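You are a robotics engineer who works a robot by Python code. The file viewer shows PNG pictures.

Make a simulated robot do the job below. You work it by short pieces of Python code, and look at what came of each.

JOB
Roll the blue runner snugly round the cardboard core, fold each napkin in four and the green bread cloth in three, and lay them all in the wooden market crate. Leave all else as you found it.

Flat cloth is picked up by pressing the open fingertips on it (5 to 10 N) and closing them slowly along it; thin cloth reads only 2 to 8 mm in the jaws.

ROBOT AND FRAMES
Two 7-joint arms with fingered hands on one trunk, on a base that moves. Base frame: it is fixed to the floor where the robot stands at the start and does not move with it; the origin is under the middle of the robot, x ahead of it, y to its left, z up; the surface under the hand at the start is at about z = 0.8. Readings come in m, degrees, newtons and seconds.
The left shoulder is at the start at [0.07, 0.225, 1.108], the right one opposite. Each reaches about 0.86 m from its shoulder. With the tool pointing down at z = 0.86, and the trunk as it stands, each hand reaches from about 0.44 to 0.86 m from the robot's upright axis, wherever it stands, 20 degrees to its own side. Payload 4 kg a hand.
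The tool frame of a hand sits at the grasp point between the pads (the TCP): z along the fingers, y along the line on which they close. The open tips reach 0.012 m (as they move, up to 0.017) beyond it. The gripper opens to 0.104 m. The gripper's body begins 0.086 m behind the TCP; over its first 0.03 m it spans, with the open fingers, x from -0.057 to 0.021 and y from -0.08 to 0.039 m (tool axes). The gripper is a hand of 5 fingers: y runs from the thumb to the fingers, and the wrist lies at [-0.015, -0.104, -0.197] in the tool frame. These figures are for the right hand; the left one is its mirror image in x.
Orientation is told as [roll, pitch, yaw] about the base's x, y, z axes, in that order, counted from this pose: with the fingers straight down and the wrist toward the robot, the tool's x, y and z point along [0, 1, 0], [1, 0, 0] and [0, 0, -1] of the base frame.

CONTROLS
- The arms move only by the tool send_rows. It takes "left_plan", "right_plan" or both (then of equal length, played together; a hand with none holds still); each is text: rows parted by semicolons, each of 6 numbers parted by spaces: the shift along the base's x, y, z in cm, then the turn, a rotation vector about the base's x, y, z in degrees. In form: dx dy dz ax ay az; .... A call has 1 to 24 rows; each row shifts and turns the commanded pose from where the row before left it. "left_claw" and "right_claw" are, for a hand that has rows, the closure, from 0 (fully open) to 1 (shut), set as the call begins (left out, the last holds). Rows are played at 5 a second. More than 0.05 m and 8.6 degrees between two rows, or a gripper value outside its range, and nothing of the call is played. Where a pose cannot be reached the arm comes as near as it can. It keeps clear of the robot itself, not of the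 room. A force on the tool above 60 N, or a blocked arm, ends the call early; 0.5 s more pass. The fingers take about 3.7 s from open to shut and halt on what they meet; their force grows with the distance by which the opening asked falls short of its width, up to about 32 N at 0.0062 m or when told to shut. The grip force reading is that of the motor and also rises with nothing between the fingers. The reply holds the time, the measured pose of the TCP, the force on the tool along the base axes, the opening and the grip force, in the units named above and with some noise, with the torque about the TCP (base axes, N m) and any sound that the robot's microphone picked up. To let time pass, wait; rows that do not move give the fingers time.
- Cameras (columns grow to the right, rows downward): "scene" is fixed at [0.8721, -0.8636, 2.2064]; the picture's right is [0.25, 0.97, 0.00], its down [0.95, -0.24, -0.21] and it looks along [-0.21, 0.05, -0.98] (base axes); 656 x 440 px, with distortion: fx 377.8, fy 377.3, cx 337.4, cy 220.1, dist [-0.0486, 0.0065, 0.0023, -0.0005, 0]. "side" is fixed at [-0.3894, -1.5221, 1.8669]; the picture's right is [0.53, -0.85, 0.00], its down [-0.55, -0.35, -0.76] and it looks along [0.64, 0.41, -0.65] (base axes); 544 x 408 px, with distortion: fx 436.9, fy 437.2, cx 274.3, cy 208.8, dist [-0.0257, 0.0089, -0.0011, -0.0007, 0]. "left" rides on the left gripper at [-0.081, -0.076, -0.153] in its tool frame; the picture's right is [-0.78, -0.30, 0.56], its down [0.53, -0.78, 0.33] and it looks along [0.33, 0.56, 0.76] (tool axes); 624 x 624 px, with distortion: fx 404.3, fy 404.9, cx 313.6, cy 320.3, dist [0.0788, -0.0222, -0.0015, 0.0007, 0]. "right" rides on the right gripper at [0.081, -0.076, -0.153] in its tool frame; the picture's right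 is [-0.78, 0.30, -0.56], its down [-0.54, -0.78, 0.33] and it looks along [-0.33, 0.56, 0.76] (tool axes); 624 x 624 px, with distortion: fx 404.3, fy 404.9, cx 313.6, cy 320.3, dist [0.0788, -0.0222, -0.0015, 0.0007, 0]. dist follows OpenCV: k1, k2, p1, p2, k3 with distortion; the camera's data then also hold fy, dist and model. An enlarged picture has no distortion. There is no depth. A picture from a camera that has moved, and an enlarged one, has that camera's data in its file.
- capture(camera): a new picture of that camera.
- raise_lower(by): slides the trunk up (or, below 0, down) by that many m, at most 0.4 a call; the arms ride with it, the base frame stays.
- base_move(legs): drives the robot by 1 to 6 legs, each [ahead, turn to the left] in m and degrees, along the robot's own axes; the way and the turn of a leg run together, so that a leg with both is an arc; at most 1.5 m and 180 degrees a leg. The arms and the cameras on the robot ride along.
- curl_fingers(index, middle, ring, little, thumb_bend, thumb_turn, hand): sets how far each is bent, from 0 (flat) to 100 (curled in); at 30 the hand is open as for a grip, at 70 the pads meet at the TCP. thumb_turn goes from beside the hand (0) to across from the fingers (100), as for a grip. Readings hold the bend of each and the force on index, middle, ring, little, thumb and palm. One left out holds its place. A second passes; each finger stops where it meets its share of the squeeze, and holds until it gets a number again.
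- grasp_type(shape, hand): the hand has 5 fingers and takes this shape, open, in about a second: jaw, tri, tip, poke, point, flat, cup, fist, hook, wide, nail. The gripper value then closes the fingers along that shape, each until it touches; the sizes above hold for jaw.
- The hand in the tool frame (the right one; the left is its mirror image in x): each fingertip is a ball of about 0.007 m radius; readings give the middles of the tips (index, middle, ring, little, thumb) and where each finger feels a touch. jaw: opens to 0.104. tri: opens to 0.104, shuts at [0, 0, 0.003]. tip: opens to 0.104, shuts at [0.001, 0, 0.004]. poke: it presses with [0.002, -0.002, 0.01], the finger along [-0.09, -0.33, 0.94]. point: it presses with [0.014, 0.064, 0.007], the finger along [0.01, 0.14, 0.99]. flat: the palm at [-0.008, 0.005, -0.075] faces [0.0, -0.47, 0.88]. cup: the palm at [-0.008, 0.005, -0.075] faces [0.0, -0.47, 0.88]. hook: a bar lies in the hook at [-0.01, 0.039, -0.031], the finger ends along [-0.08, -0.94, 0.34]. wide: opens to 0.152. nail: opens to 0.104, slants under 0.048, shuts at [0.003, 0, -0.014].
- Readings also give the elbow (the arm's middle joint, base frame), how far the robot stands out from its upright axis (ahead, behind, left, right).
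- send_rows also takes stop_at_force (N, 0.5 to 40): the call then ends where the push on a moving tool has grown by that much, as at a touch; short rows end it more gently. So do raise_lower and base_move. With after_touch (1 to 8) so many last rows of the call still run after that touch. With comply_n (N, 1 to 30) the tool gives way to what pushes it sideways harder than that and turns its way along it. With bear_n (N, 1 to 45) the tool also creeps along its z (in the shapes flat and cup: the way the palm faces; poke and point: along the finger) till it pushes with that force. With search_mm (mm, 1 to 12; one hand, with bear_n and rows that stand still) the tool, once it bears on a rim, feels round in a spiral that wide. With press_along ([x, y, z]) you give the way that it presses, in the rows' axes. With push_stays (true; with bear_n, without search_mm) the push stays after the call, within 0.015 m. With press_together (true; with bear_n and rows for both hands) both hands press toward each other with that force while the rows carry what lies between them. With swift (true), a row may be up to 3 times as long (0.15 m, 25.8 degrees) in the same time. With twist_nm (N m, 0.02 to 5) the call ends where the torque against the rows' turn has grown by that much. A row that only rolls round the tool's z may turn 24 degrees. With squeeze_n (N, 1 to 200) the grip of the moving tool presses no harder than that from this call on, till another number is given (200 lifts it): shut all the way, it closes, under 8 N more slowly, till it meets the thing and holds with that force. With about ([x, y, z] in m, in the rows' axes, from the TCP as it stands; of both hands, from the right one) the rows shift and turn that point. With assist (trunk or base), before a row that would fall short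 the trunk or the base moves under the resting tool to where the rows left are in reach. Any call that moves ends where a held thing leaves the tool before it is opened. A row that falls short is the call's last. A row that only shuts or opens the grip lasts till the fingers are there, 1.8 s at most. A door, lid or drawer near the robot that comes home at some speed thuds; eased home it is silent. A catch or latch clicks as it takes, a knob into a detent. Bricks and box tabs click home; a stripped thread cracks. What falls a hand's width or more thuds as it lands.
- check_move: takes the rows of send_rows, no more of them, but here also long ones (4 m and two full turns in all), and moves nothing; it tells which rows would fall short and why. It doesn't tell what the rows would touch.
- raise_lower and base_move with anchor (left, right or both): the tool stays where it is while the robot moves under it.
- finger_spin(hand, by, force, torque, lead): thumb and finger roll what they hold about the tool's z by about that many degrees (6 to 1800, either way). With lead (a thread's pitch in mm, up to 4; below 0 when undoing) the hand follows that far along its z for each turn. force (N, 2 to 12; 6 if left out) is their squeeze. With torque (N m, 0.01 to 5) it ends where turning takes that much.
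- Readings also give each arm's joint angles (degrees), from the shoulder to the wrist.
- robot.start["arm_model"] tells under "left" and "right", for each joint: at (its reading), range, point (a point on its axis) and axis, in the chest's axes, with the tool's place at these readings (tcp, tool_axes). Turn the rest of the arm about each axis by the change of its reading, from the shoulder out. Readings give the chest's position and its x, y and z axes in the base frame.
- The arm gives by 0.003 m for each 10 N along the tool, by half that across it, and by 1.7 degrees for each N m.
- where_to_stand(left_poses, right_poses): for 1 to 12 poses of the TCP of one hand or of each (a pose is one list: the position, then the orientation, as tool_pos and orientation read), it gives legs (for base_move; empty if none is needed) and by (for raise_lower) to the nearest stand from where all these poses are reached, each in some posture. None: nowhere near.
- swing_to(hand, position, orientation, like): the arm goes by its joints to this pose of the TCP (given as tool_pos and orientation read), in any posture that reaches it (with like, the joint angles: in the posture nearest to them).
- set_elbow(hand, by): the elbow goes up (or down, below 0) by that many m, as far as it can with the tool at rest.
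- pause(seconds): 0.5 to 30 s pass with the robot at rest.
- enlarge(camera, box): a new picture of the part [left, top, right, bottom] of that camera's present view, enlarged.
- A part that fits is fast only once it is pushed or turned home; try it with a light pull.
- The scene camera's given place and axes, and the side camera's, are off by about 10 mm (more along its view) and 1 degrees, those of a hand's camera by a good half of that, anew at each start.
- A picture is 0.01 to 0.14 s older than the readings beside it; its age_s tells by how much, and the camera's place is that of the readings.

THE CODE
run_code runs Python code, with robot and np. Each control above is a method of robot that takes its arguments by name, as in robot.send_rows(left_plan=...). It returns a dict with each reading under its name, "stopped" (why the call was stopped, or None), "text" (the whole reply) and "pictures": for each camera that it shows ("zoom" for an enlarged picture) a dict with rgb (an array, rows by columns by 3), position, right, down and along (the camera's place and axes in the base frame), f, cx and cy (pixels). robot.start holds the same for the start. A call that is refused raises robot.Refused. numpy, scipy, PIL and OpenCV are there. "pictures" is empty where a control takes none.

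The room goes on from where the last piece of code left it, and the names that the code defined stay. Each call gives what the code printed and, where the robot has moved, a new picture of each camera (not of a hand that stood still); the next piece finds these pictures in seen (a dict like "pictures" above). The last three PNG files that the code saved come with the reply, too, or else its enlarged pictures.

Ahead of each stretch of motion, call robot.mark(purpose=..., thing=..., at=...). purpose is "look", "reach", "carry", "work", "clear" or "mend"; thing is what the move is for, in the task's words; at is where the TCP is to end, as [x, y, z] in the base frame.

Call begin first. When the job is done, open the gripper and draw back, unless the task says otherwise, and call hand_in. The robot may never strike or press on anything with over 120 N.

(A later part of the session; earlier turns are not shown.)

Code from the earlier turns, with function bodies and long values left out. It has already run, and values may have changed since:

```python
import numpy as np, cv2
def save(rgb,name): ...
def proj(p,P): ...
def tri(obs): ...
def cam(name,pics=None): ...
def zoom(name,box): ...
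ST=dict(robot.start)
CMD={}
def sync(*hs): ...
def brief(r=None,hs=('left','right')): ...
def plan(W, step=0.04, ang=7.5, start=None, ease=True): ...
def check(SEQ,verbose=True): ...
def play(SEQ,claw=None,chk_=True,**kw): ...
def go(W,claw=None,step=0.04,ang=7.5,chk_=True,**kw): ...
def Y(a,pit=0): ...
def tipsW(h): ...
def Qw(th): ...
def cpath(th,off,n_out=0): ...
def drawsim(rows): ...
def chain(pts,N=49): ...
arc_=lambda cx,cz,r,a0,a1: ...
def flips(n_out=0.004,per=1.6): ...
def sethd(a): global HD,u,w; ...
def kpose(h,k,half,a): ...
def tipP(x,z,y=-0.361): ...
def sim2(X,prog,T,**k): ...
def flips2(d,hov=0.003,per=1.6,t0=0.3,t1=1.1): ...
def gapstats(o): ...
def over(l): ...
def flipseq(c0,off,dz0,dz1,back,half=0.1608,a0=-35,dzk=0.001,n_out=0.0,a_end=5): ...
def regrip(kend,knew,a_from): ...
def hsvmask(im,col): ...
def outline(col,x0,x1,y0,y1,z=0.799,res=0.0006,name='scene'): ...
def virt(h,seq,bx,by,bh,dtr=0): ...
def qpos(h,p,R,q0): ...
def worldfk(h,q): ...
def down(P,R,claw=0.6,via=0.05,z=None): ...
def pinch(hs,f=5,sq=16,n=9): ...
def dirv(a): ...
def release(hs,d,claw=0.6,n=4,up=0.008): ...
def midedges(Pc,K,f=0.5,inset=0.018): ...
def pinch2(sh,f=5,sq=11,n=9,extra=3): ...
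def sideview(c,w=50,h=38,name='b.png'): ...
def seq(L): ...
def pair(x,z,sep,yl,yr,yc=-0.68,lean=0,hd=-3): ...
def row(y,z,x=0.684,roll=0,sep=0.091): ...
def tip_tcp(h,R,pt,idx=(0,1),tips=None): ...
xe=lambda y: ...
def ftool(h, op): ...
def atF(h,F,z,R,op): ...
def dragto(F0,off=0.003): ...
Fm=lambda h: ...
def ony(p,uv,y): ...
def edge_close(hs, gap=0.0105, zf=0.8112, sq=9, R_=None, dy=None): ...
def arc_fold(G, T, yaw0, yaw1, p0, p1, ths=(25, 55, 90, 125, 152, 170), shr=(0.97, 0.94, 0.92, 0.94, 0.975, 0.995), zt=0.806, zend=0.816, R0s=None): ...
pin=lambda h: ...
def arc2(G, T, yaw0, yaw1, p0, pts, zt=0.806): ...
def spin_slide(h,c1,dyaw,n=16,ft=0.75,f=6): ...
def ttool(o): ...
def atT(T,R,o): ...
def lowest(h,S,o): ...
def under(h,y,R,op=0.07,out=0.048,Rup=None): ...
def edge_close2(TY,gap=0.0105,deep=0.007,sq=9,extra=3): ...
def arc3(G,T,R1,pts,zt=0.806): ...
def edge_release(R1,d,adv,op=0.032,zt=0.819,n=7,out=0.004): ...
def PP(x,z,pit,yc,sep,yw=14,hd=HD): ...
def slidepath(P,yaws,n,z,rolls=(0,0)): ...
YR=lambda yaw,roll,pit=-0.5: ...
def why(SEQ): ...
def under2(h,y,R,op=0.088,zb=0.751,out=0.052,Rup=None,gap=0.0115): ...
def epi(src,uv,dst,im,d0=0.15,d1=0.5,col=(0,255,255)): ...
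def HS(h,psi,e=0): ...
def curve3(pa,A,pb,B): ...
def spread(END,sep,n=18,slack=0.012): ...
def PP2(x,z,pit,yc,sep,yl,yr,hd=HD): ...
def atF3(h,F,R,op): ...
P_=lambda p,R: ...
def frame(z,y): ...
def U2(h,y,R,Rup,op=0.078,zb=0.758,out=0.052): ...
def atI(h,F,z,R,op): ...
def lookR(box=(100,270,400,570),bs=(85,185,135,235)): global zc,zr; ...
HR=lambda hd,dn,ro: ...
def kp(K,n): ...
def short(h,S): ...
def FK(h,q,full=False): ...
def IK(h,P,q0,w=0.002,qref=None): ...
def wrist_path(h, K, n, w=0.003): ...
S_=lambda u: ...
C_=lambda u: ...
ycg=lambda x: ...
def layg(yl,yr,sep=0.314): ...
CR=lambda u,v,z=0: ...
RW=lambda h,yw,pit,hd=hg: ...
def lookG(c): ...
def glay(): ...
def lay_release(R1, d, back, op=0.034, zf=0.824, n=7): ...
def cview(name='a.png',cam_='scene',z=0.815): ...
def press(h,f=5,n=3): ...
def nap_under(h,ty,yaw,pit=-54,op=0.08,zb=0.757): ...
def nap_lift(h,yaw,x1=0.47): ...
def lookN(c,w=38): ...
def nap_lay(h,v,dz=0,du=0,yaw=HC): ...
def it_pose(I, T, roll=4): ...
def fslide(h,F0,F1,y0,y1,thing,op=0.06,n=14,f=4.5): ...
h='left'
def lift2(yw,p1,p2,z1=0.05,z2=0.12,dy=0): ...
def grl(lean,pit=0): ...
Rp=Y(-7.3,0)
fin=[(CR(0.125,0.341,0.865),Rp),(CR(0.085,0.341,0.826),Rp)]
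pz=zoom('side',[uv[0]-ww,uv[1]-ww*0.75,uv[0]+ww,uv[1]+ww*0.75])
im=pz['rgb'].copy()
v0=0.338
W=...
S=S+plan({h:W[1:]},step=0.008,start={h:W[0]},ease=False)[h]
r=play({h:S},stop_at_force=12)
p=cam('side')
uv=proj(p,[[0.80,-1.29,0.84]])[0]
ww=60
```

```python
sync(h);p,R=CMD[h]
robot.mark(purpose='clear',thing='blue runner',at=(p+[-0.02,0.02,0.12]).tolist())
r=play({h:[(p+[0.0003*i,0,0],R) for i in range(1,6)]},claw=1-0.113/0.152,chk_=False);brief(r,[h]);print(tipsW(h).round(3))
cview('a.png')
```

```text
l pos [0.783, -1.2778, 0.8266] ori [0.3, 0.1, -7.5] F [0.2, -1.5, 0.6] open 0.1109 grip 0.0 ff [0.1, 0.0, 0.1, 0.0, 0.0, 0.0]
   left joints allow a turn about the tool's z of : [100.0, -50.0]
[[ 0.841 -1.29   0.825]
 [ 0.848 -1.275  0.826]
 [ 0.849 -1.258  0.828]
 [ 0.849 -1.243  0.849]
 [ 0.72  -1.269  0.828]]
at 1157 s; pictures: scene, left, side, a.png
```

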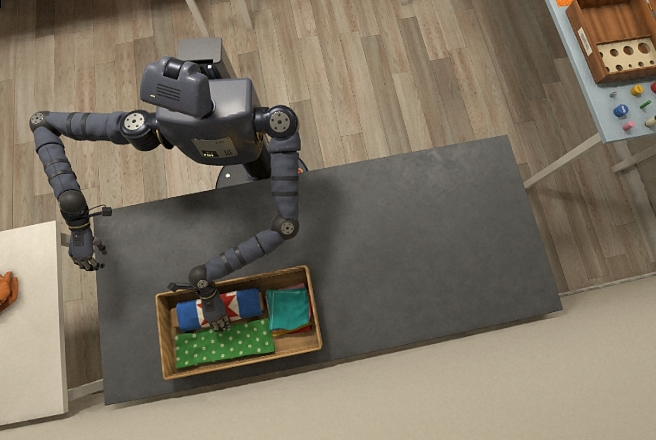

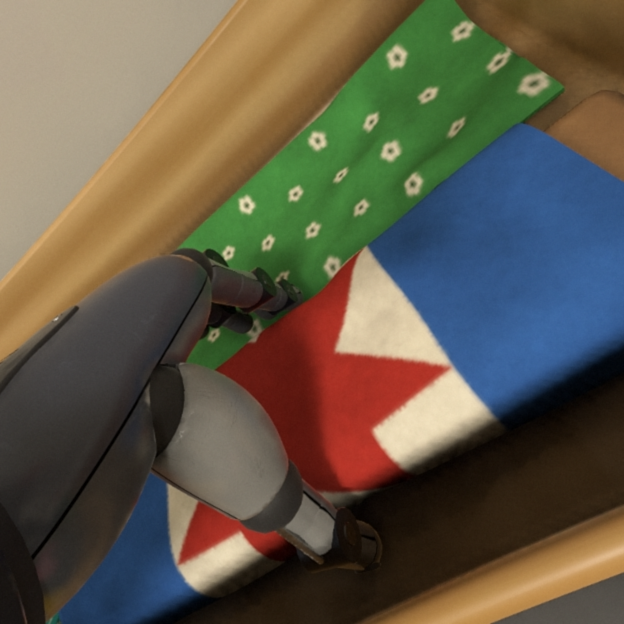

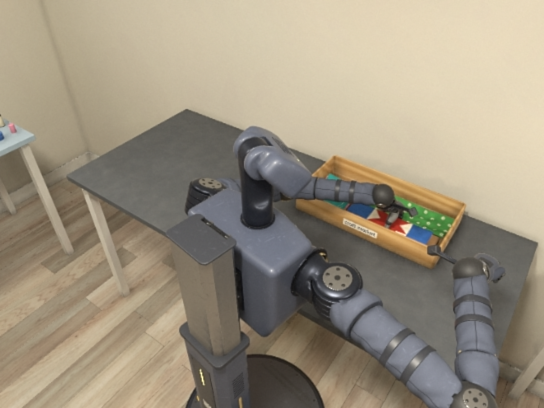

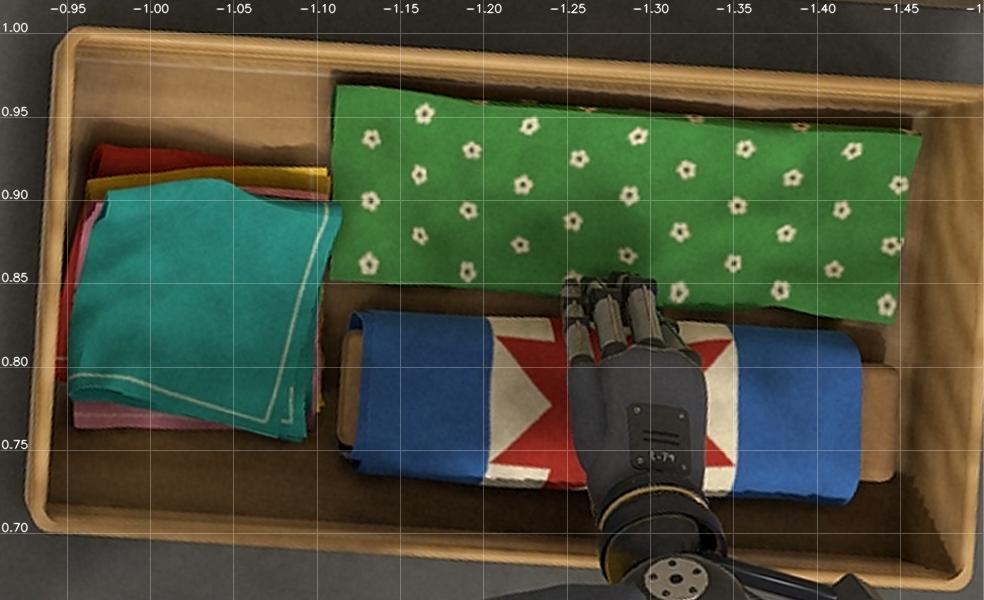

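```python
p,R=CMD[h]
W=[(p+[0.001,0,0.045],R),(p+[0.002,0.005,0.10],R),(np.array([0.73,-1.17,0.975]),Y(-7,-3)),(np.array([0.66,-1.05,0.99]),Y(-7,-6))]
robot.mark(purpose='clear',thing='blue runner',at=W[-1][0].tolist())
r=go({h:W},step=0.028);brief(r,[h])
cview('a.png')
p=cam('scene');uv=proj(p,[[0.78,-1.13,0.83]])[0];ww=20
a=zoom('scene',[uv[0]-ww,uv[1]-ww,uv[0]+ww,uv[1]+ww])['rgb']
uv=proj(p,[[0.77,-1.42,0.83]])[0]
b=zoom('scene',[uv[0]-ww,uv[1]-ww,uv[0]+ww,uv[1]+ww])['rgb']
save(np.hstack([a,b]),'b.png')
```

```text
l pos [0.6594, -1.0506, 0.988] ori [-0.2, -5.8, -6.7] F [0.9, -0.4, 1.7] open 0.1109 grip 0.1 ff [0.0, 0.0, 0.0, 0.1, 0.1, 0.0]
   left joints allow a turn about the tool's z of : [250.0, -90.0]
at 1160 s; pictures: scene, left, side, a.png, b.png
```

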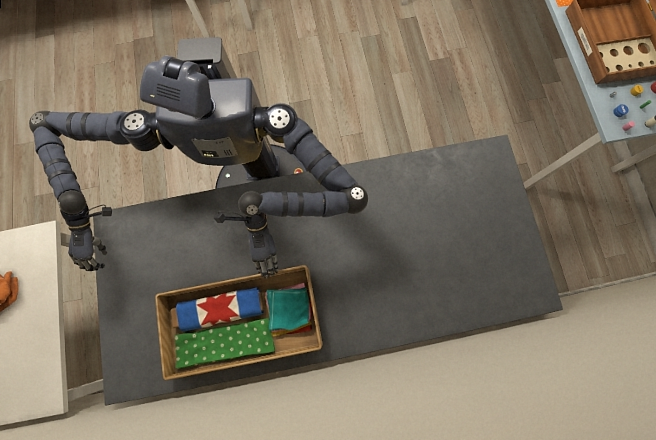

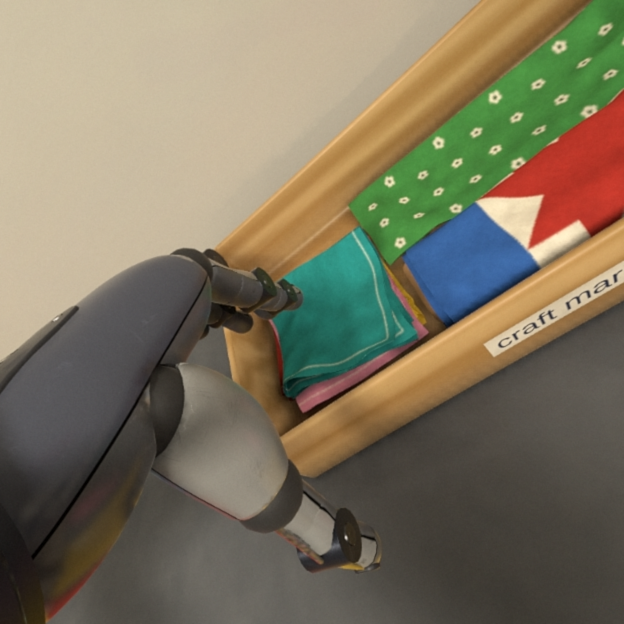

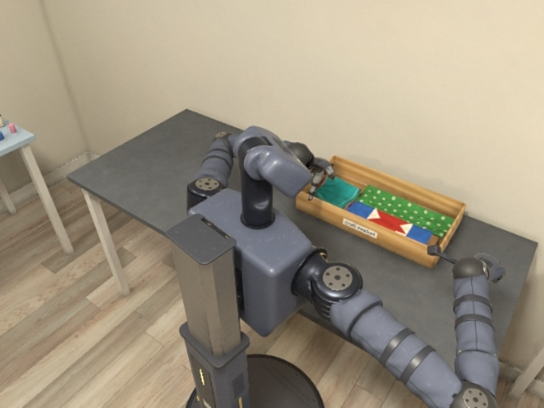

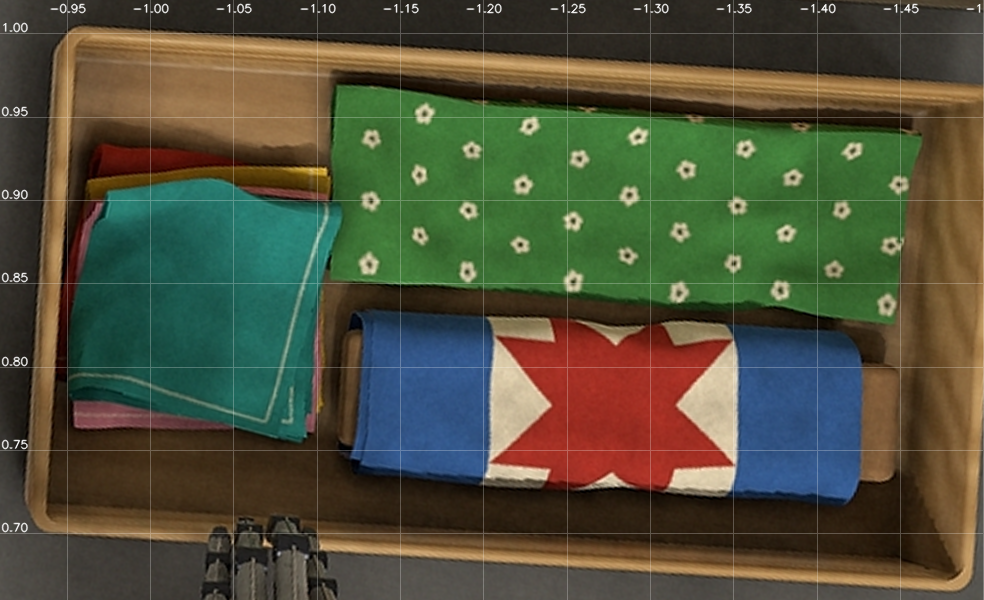

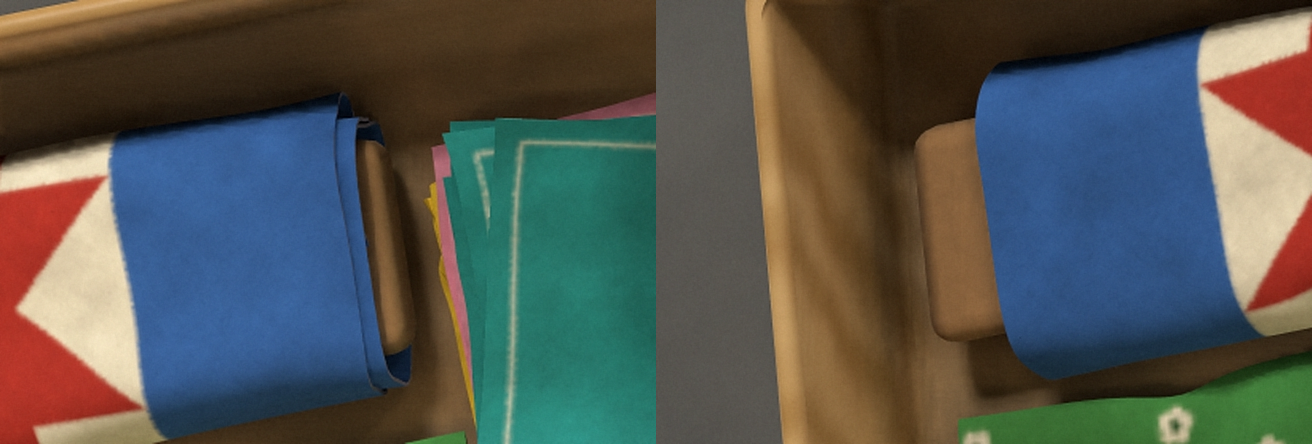

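```python
p=cam('scene');uv=proj(p,[[0.84,-1.03,0.83]])[0];ww=28
a=zoom('scene',[uv[0]-ww,uv[1]-ww,uv[0]+ww,uv[1]+ww]);save(a['rgb'],'a.png')
p=cam('side');uv=proj(p,[[0.84,-1.05,0.84]])[0];ww=36
b=zoom('side',[uv[0]-ww,uv[1]-ww*0.75,uv[0]+ww,uv[1]+ww*0.75]);save(cv2.resize(b['rgb'],None,fx=1.5,fy=1.5,interpolation=cv2.INTER_CUBIC),'b.png')
c=zoom('left',[250,200,490,440]);save(c['rgb'],'c.png')
```

```text
at 1160 s; pictures: a.png, b.png, c.png
```

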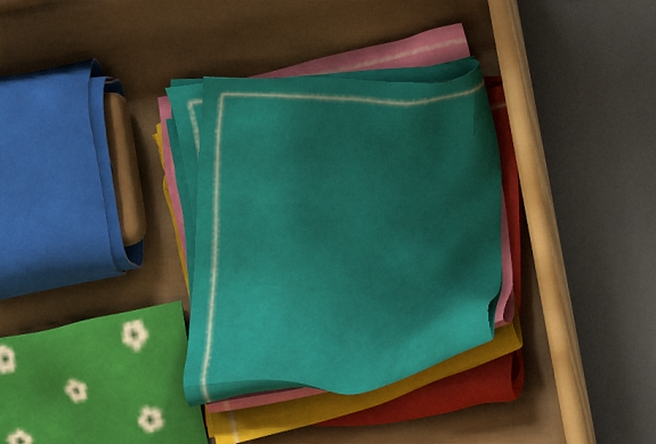

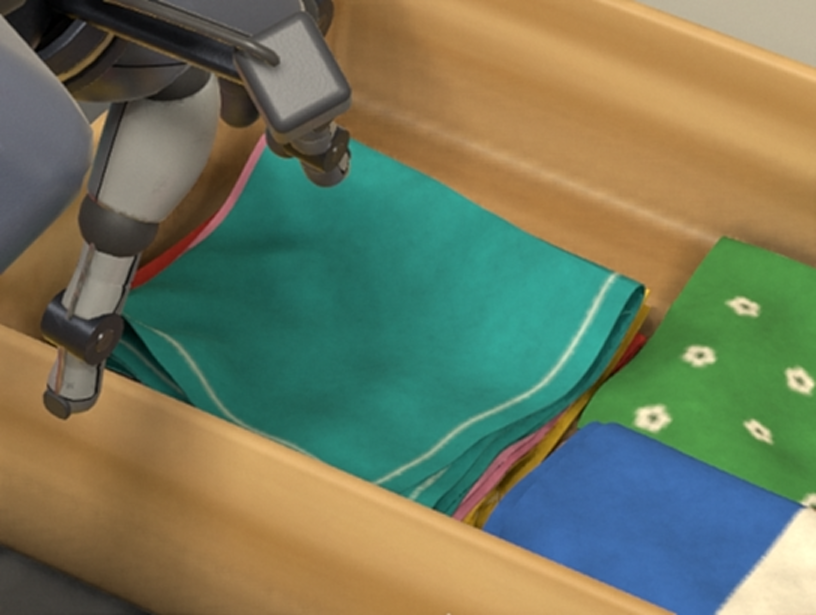

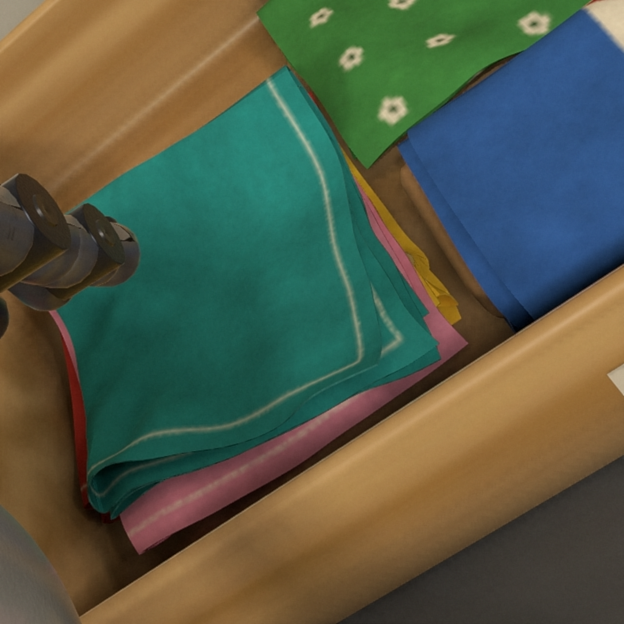

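```python
print(tri([(a,[(204,385)]),(b,[(614/1.5,276/1.5)]),(c,[(268,80)])]))
print(tri([(a,[(222,96)]),(c,[(360,358)])]))
print(tri([(a,[(482,87)]),(c,[(93,470)])]))
s0=robot.start['pictures'];now=robot.capture(camera='scene')['pictures']['scene']['rgb'];nows=robot.capture(camera='side')['pictures']['side']['rgb']
save(np.vstack([s0['scene']['rgb'],now]),'a.png');save(np.vstack([s0['side']['rgb'],nows]),'b.png')
```

```text
(array([ 0.8919, -1.101 ,  0.8438]), [0.0009494277306268298, 0.001347223244909912, 0.0013357728508584814])
(array([ 0.7696, -1.0679,  0.8262]), [0.0007190385907089758, 0.0007190385907088766])
(array([ 0.7983, -0.9535,  0.8316]), [0.003362612613972873, 0.003362612613972995])
at 1160 s; pictures: a.png, b.png
```

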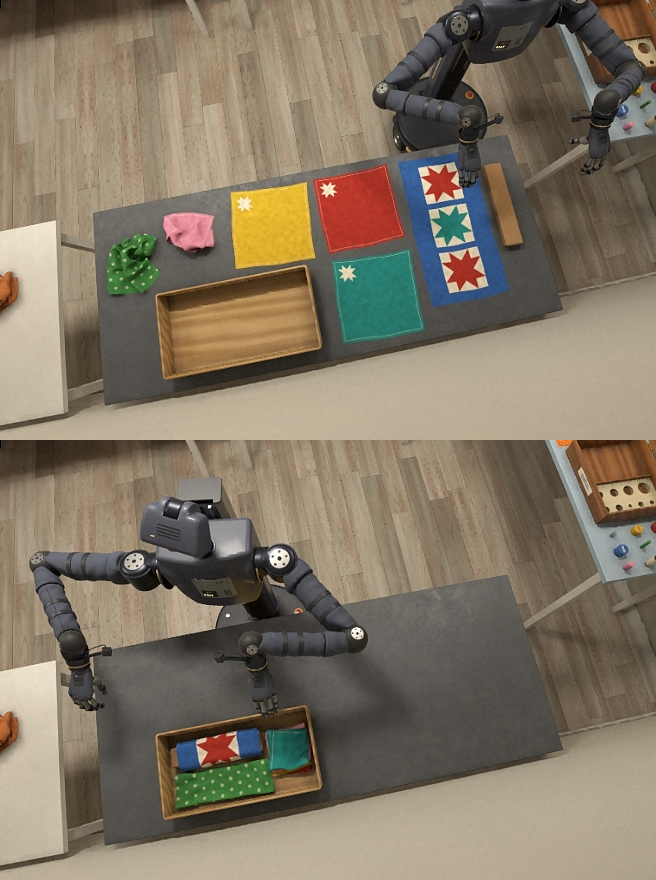

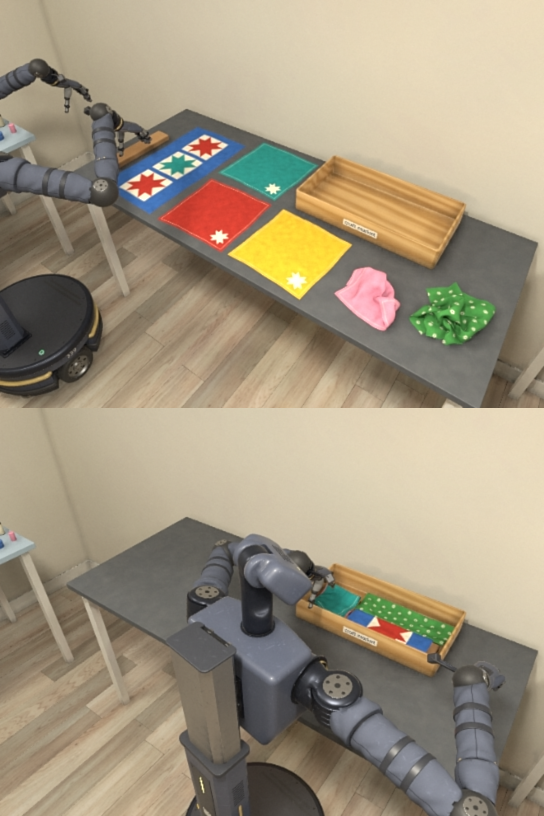

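```python
W={'left':[(np.array([0.60,-0.86,1.01]),Y(-3,-10))],'right':[(np.array([0.49,-1.56,1.0]),Y(-15,-15))]}
robot.mark(purpose='clear',thing='wooden market crate',at=W['left'][0][0].tolist())
r=go(W,claw={'left':0.0,'right':0.0},step=0.02);brief(r)
cview('a.png')
```

```text
CHECK 12 rows: ['left hand would fall short: row 6, 7, 8, 9, 10, 11, 12 (row 6: joint 4 at its end (1 is at the shoulder); short by 0.015 m and 1.0 degrees; the last pose is in reach with the trunk moved by -0.1 m; with assist the robot looks for a place from which the rows are in reach)']
Traceback (most recent call last):
  File "code387", line 3, in <module>
    r=go(W,claw={'left':0.0,'right':0.0},step=0.02);brief(r)
  File "code12", line 41, in go
    def go(W,claw=None,step=0.04,ang=7.5,chk_=True,**kw): return play(plan(W,step,ang),claw,chk_,**kw)
                                                                 ~~~~^^^^^^^^^^^^^^^^^^^^^^^^^^^^^^^^^
  File "code12", line 28, in play
    if chk_ and not check(SEQ): raise RuntimeError('out of reach')
                                ^^^^^^^^^^^^^^^^^^^^^^^^^^^^^^^^^^
RuntimeError: out of reach
at 1160 s; pictures: scene, side
```

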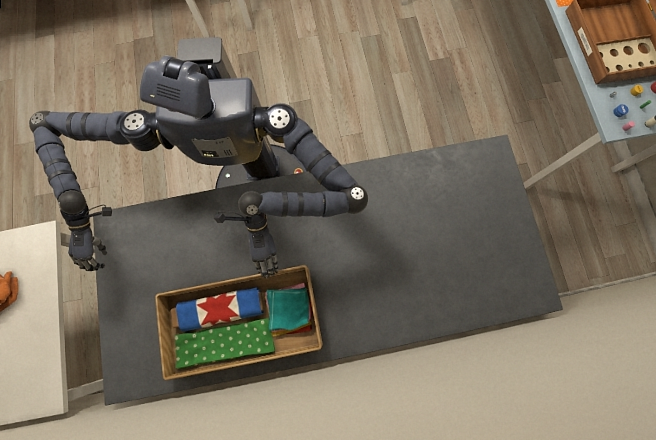

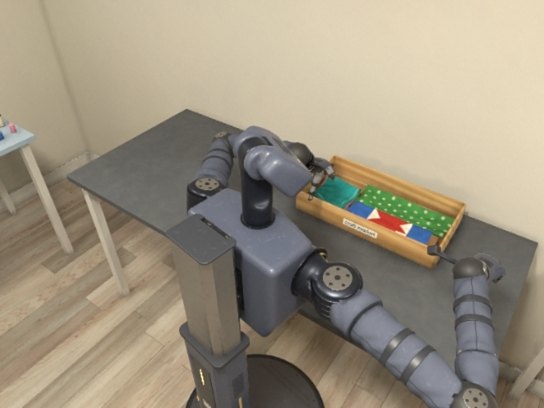

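```python
W={'left':[(np.array([0.69,-0.80,1.0]),Y(-3,-4))],'right':[(np.array([0.52,-1.585,0.995]),Y(-15,-15))]}
robot.mark(purpose='clear',thing='wooden market crate',at=W['left'][0][0].tolist())
r=go(W,claw={'left':0.0,'right':0.0},step=0.022);brief(r)
cview('a.png')
```

```text
l pos [0.6897, -0.8004, 0.998] ori [-0.5, -4.0, -3.1] F [0.5, -0.3, 0.9] open 0.1518 grip 0.0 ff [0.0, 0.1, 0.0, 0.0, 0.0, 0.0]
r pos [0.5199, -1.5847, 0.9952] ori [0.0, -15.1, -14.7] F [0.0, 0.4, -0.2] open 0.0974 grip 0.1 ff [0.1, 0.0, 0.0, 0.0, 0.0, 0.0]
   left joints allow a turn about the tool's z of : [210.0, -50.0]
   right joints allow a turn about the tool's z of : [120.0, -210.0]
at 1163 s; pictures: scene, right, left, side, a.png
```

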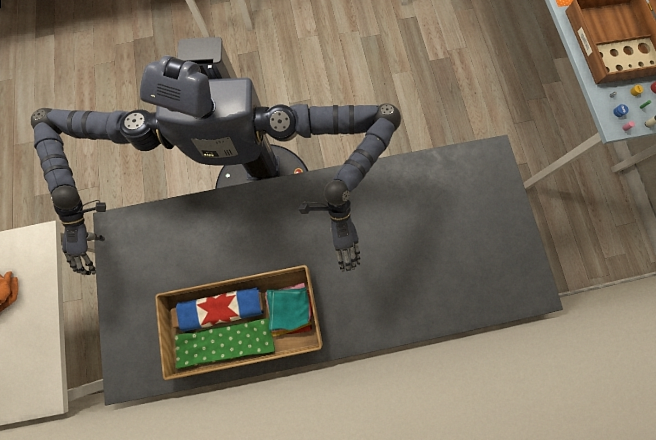

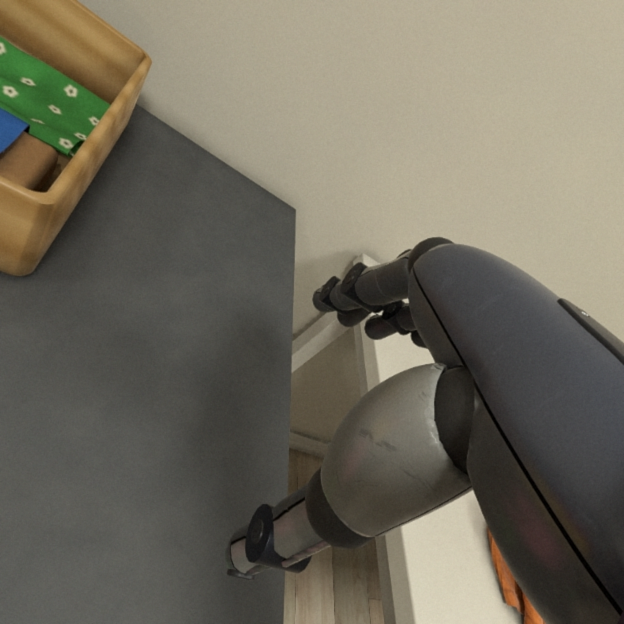

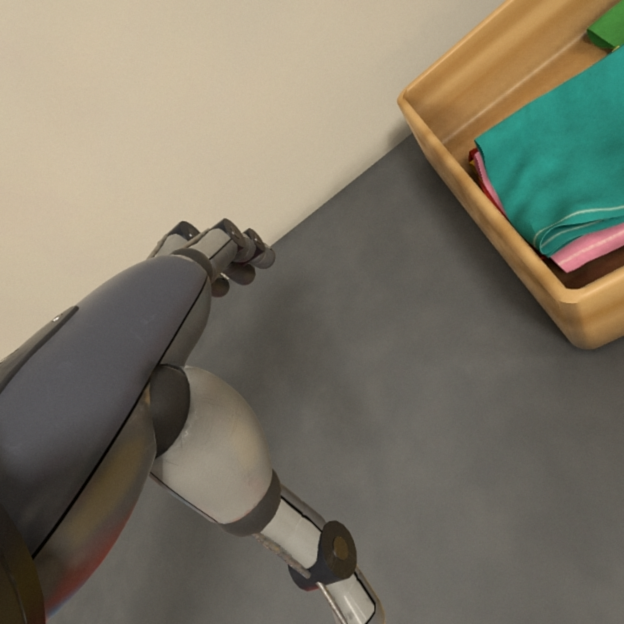

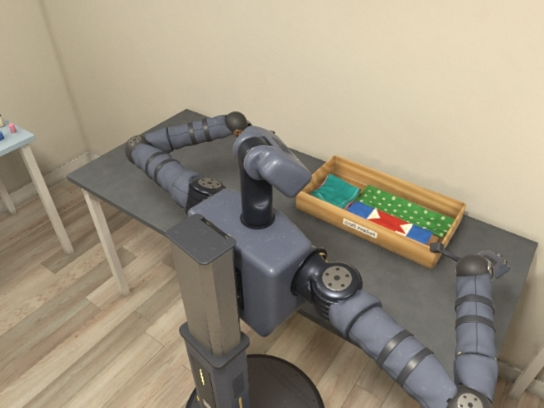

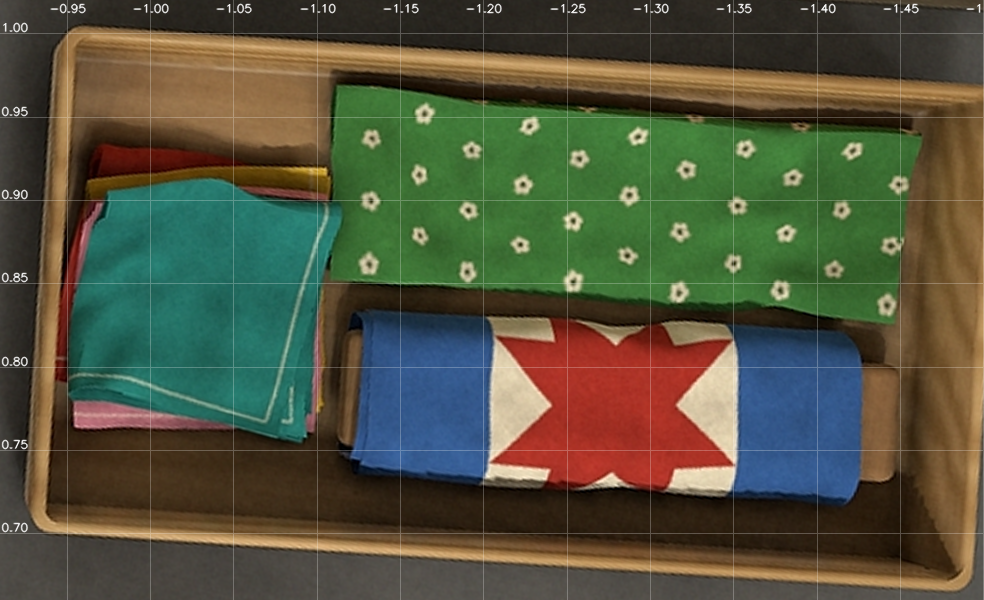

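Request:
hand_in()

```text
Handed in.
```

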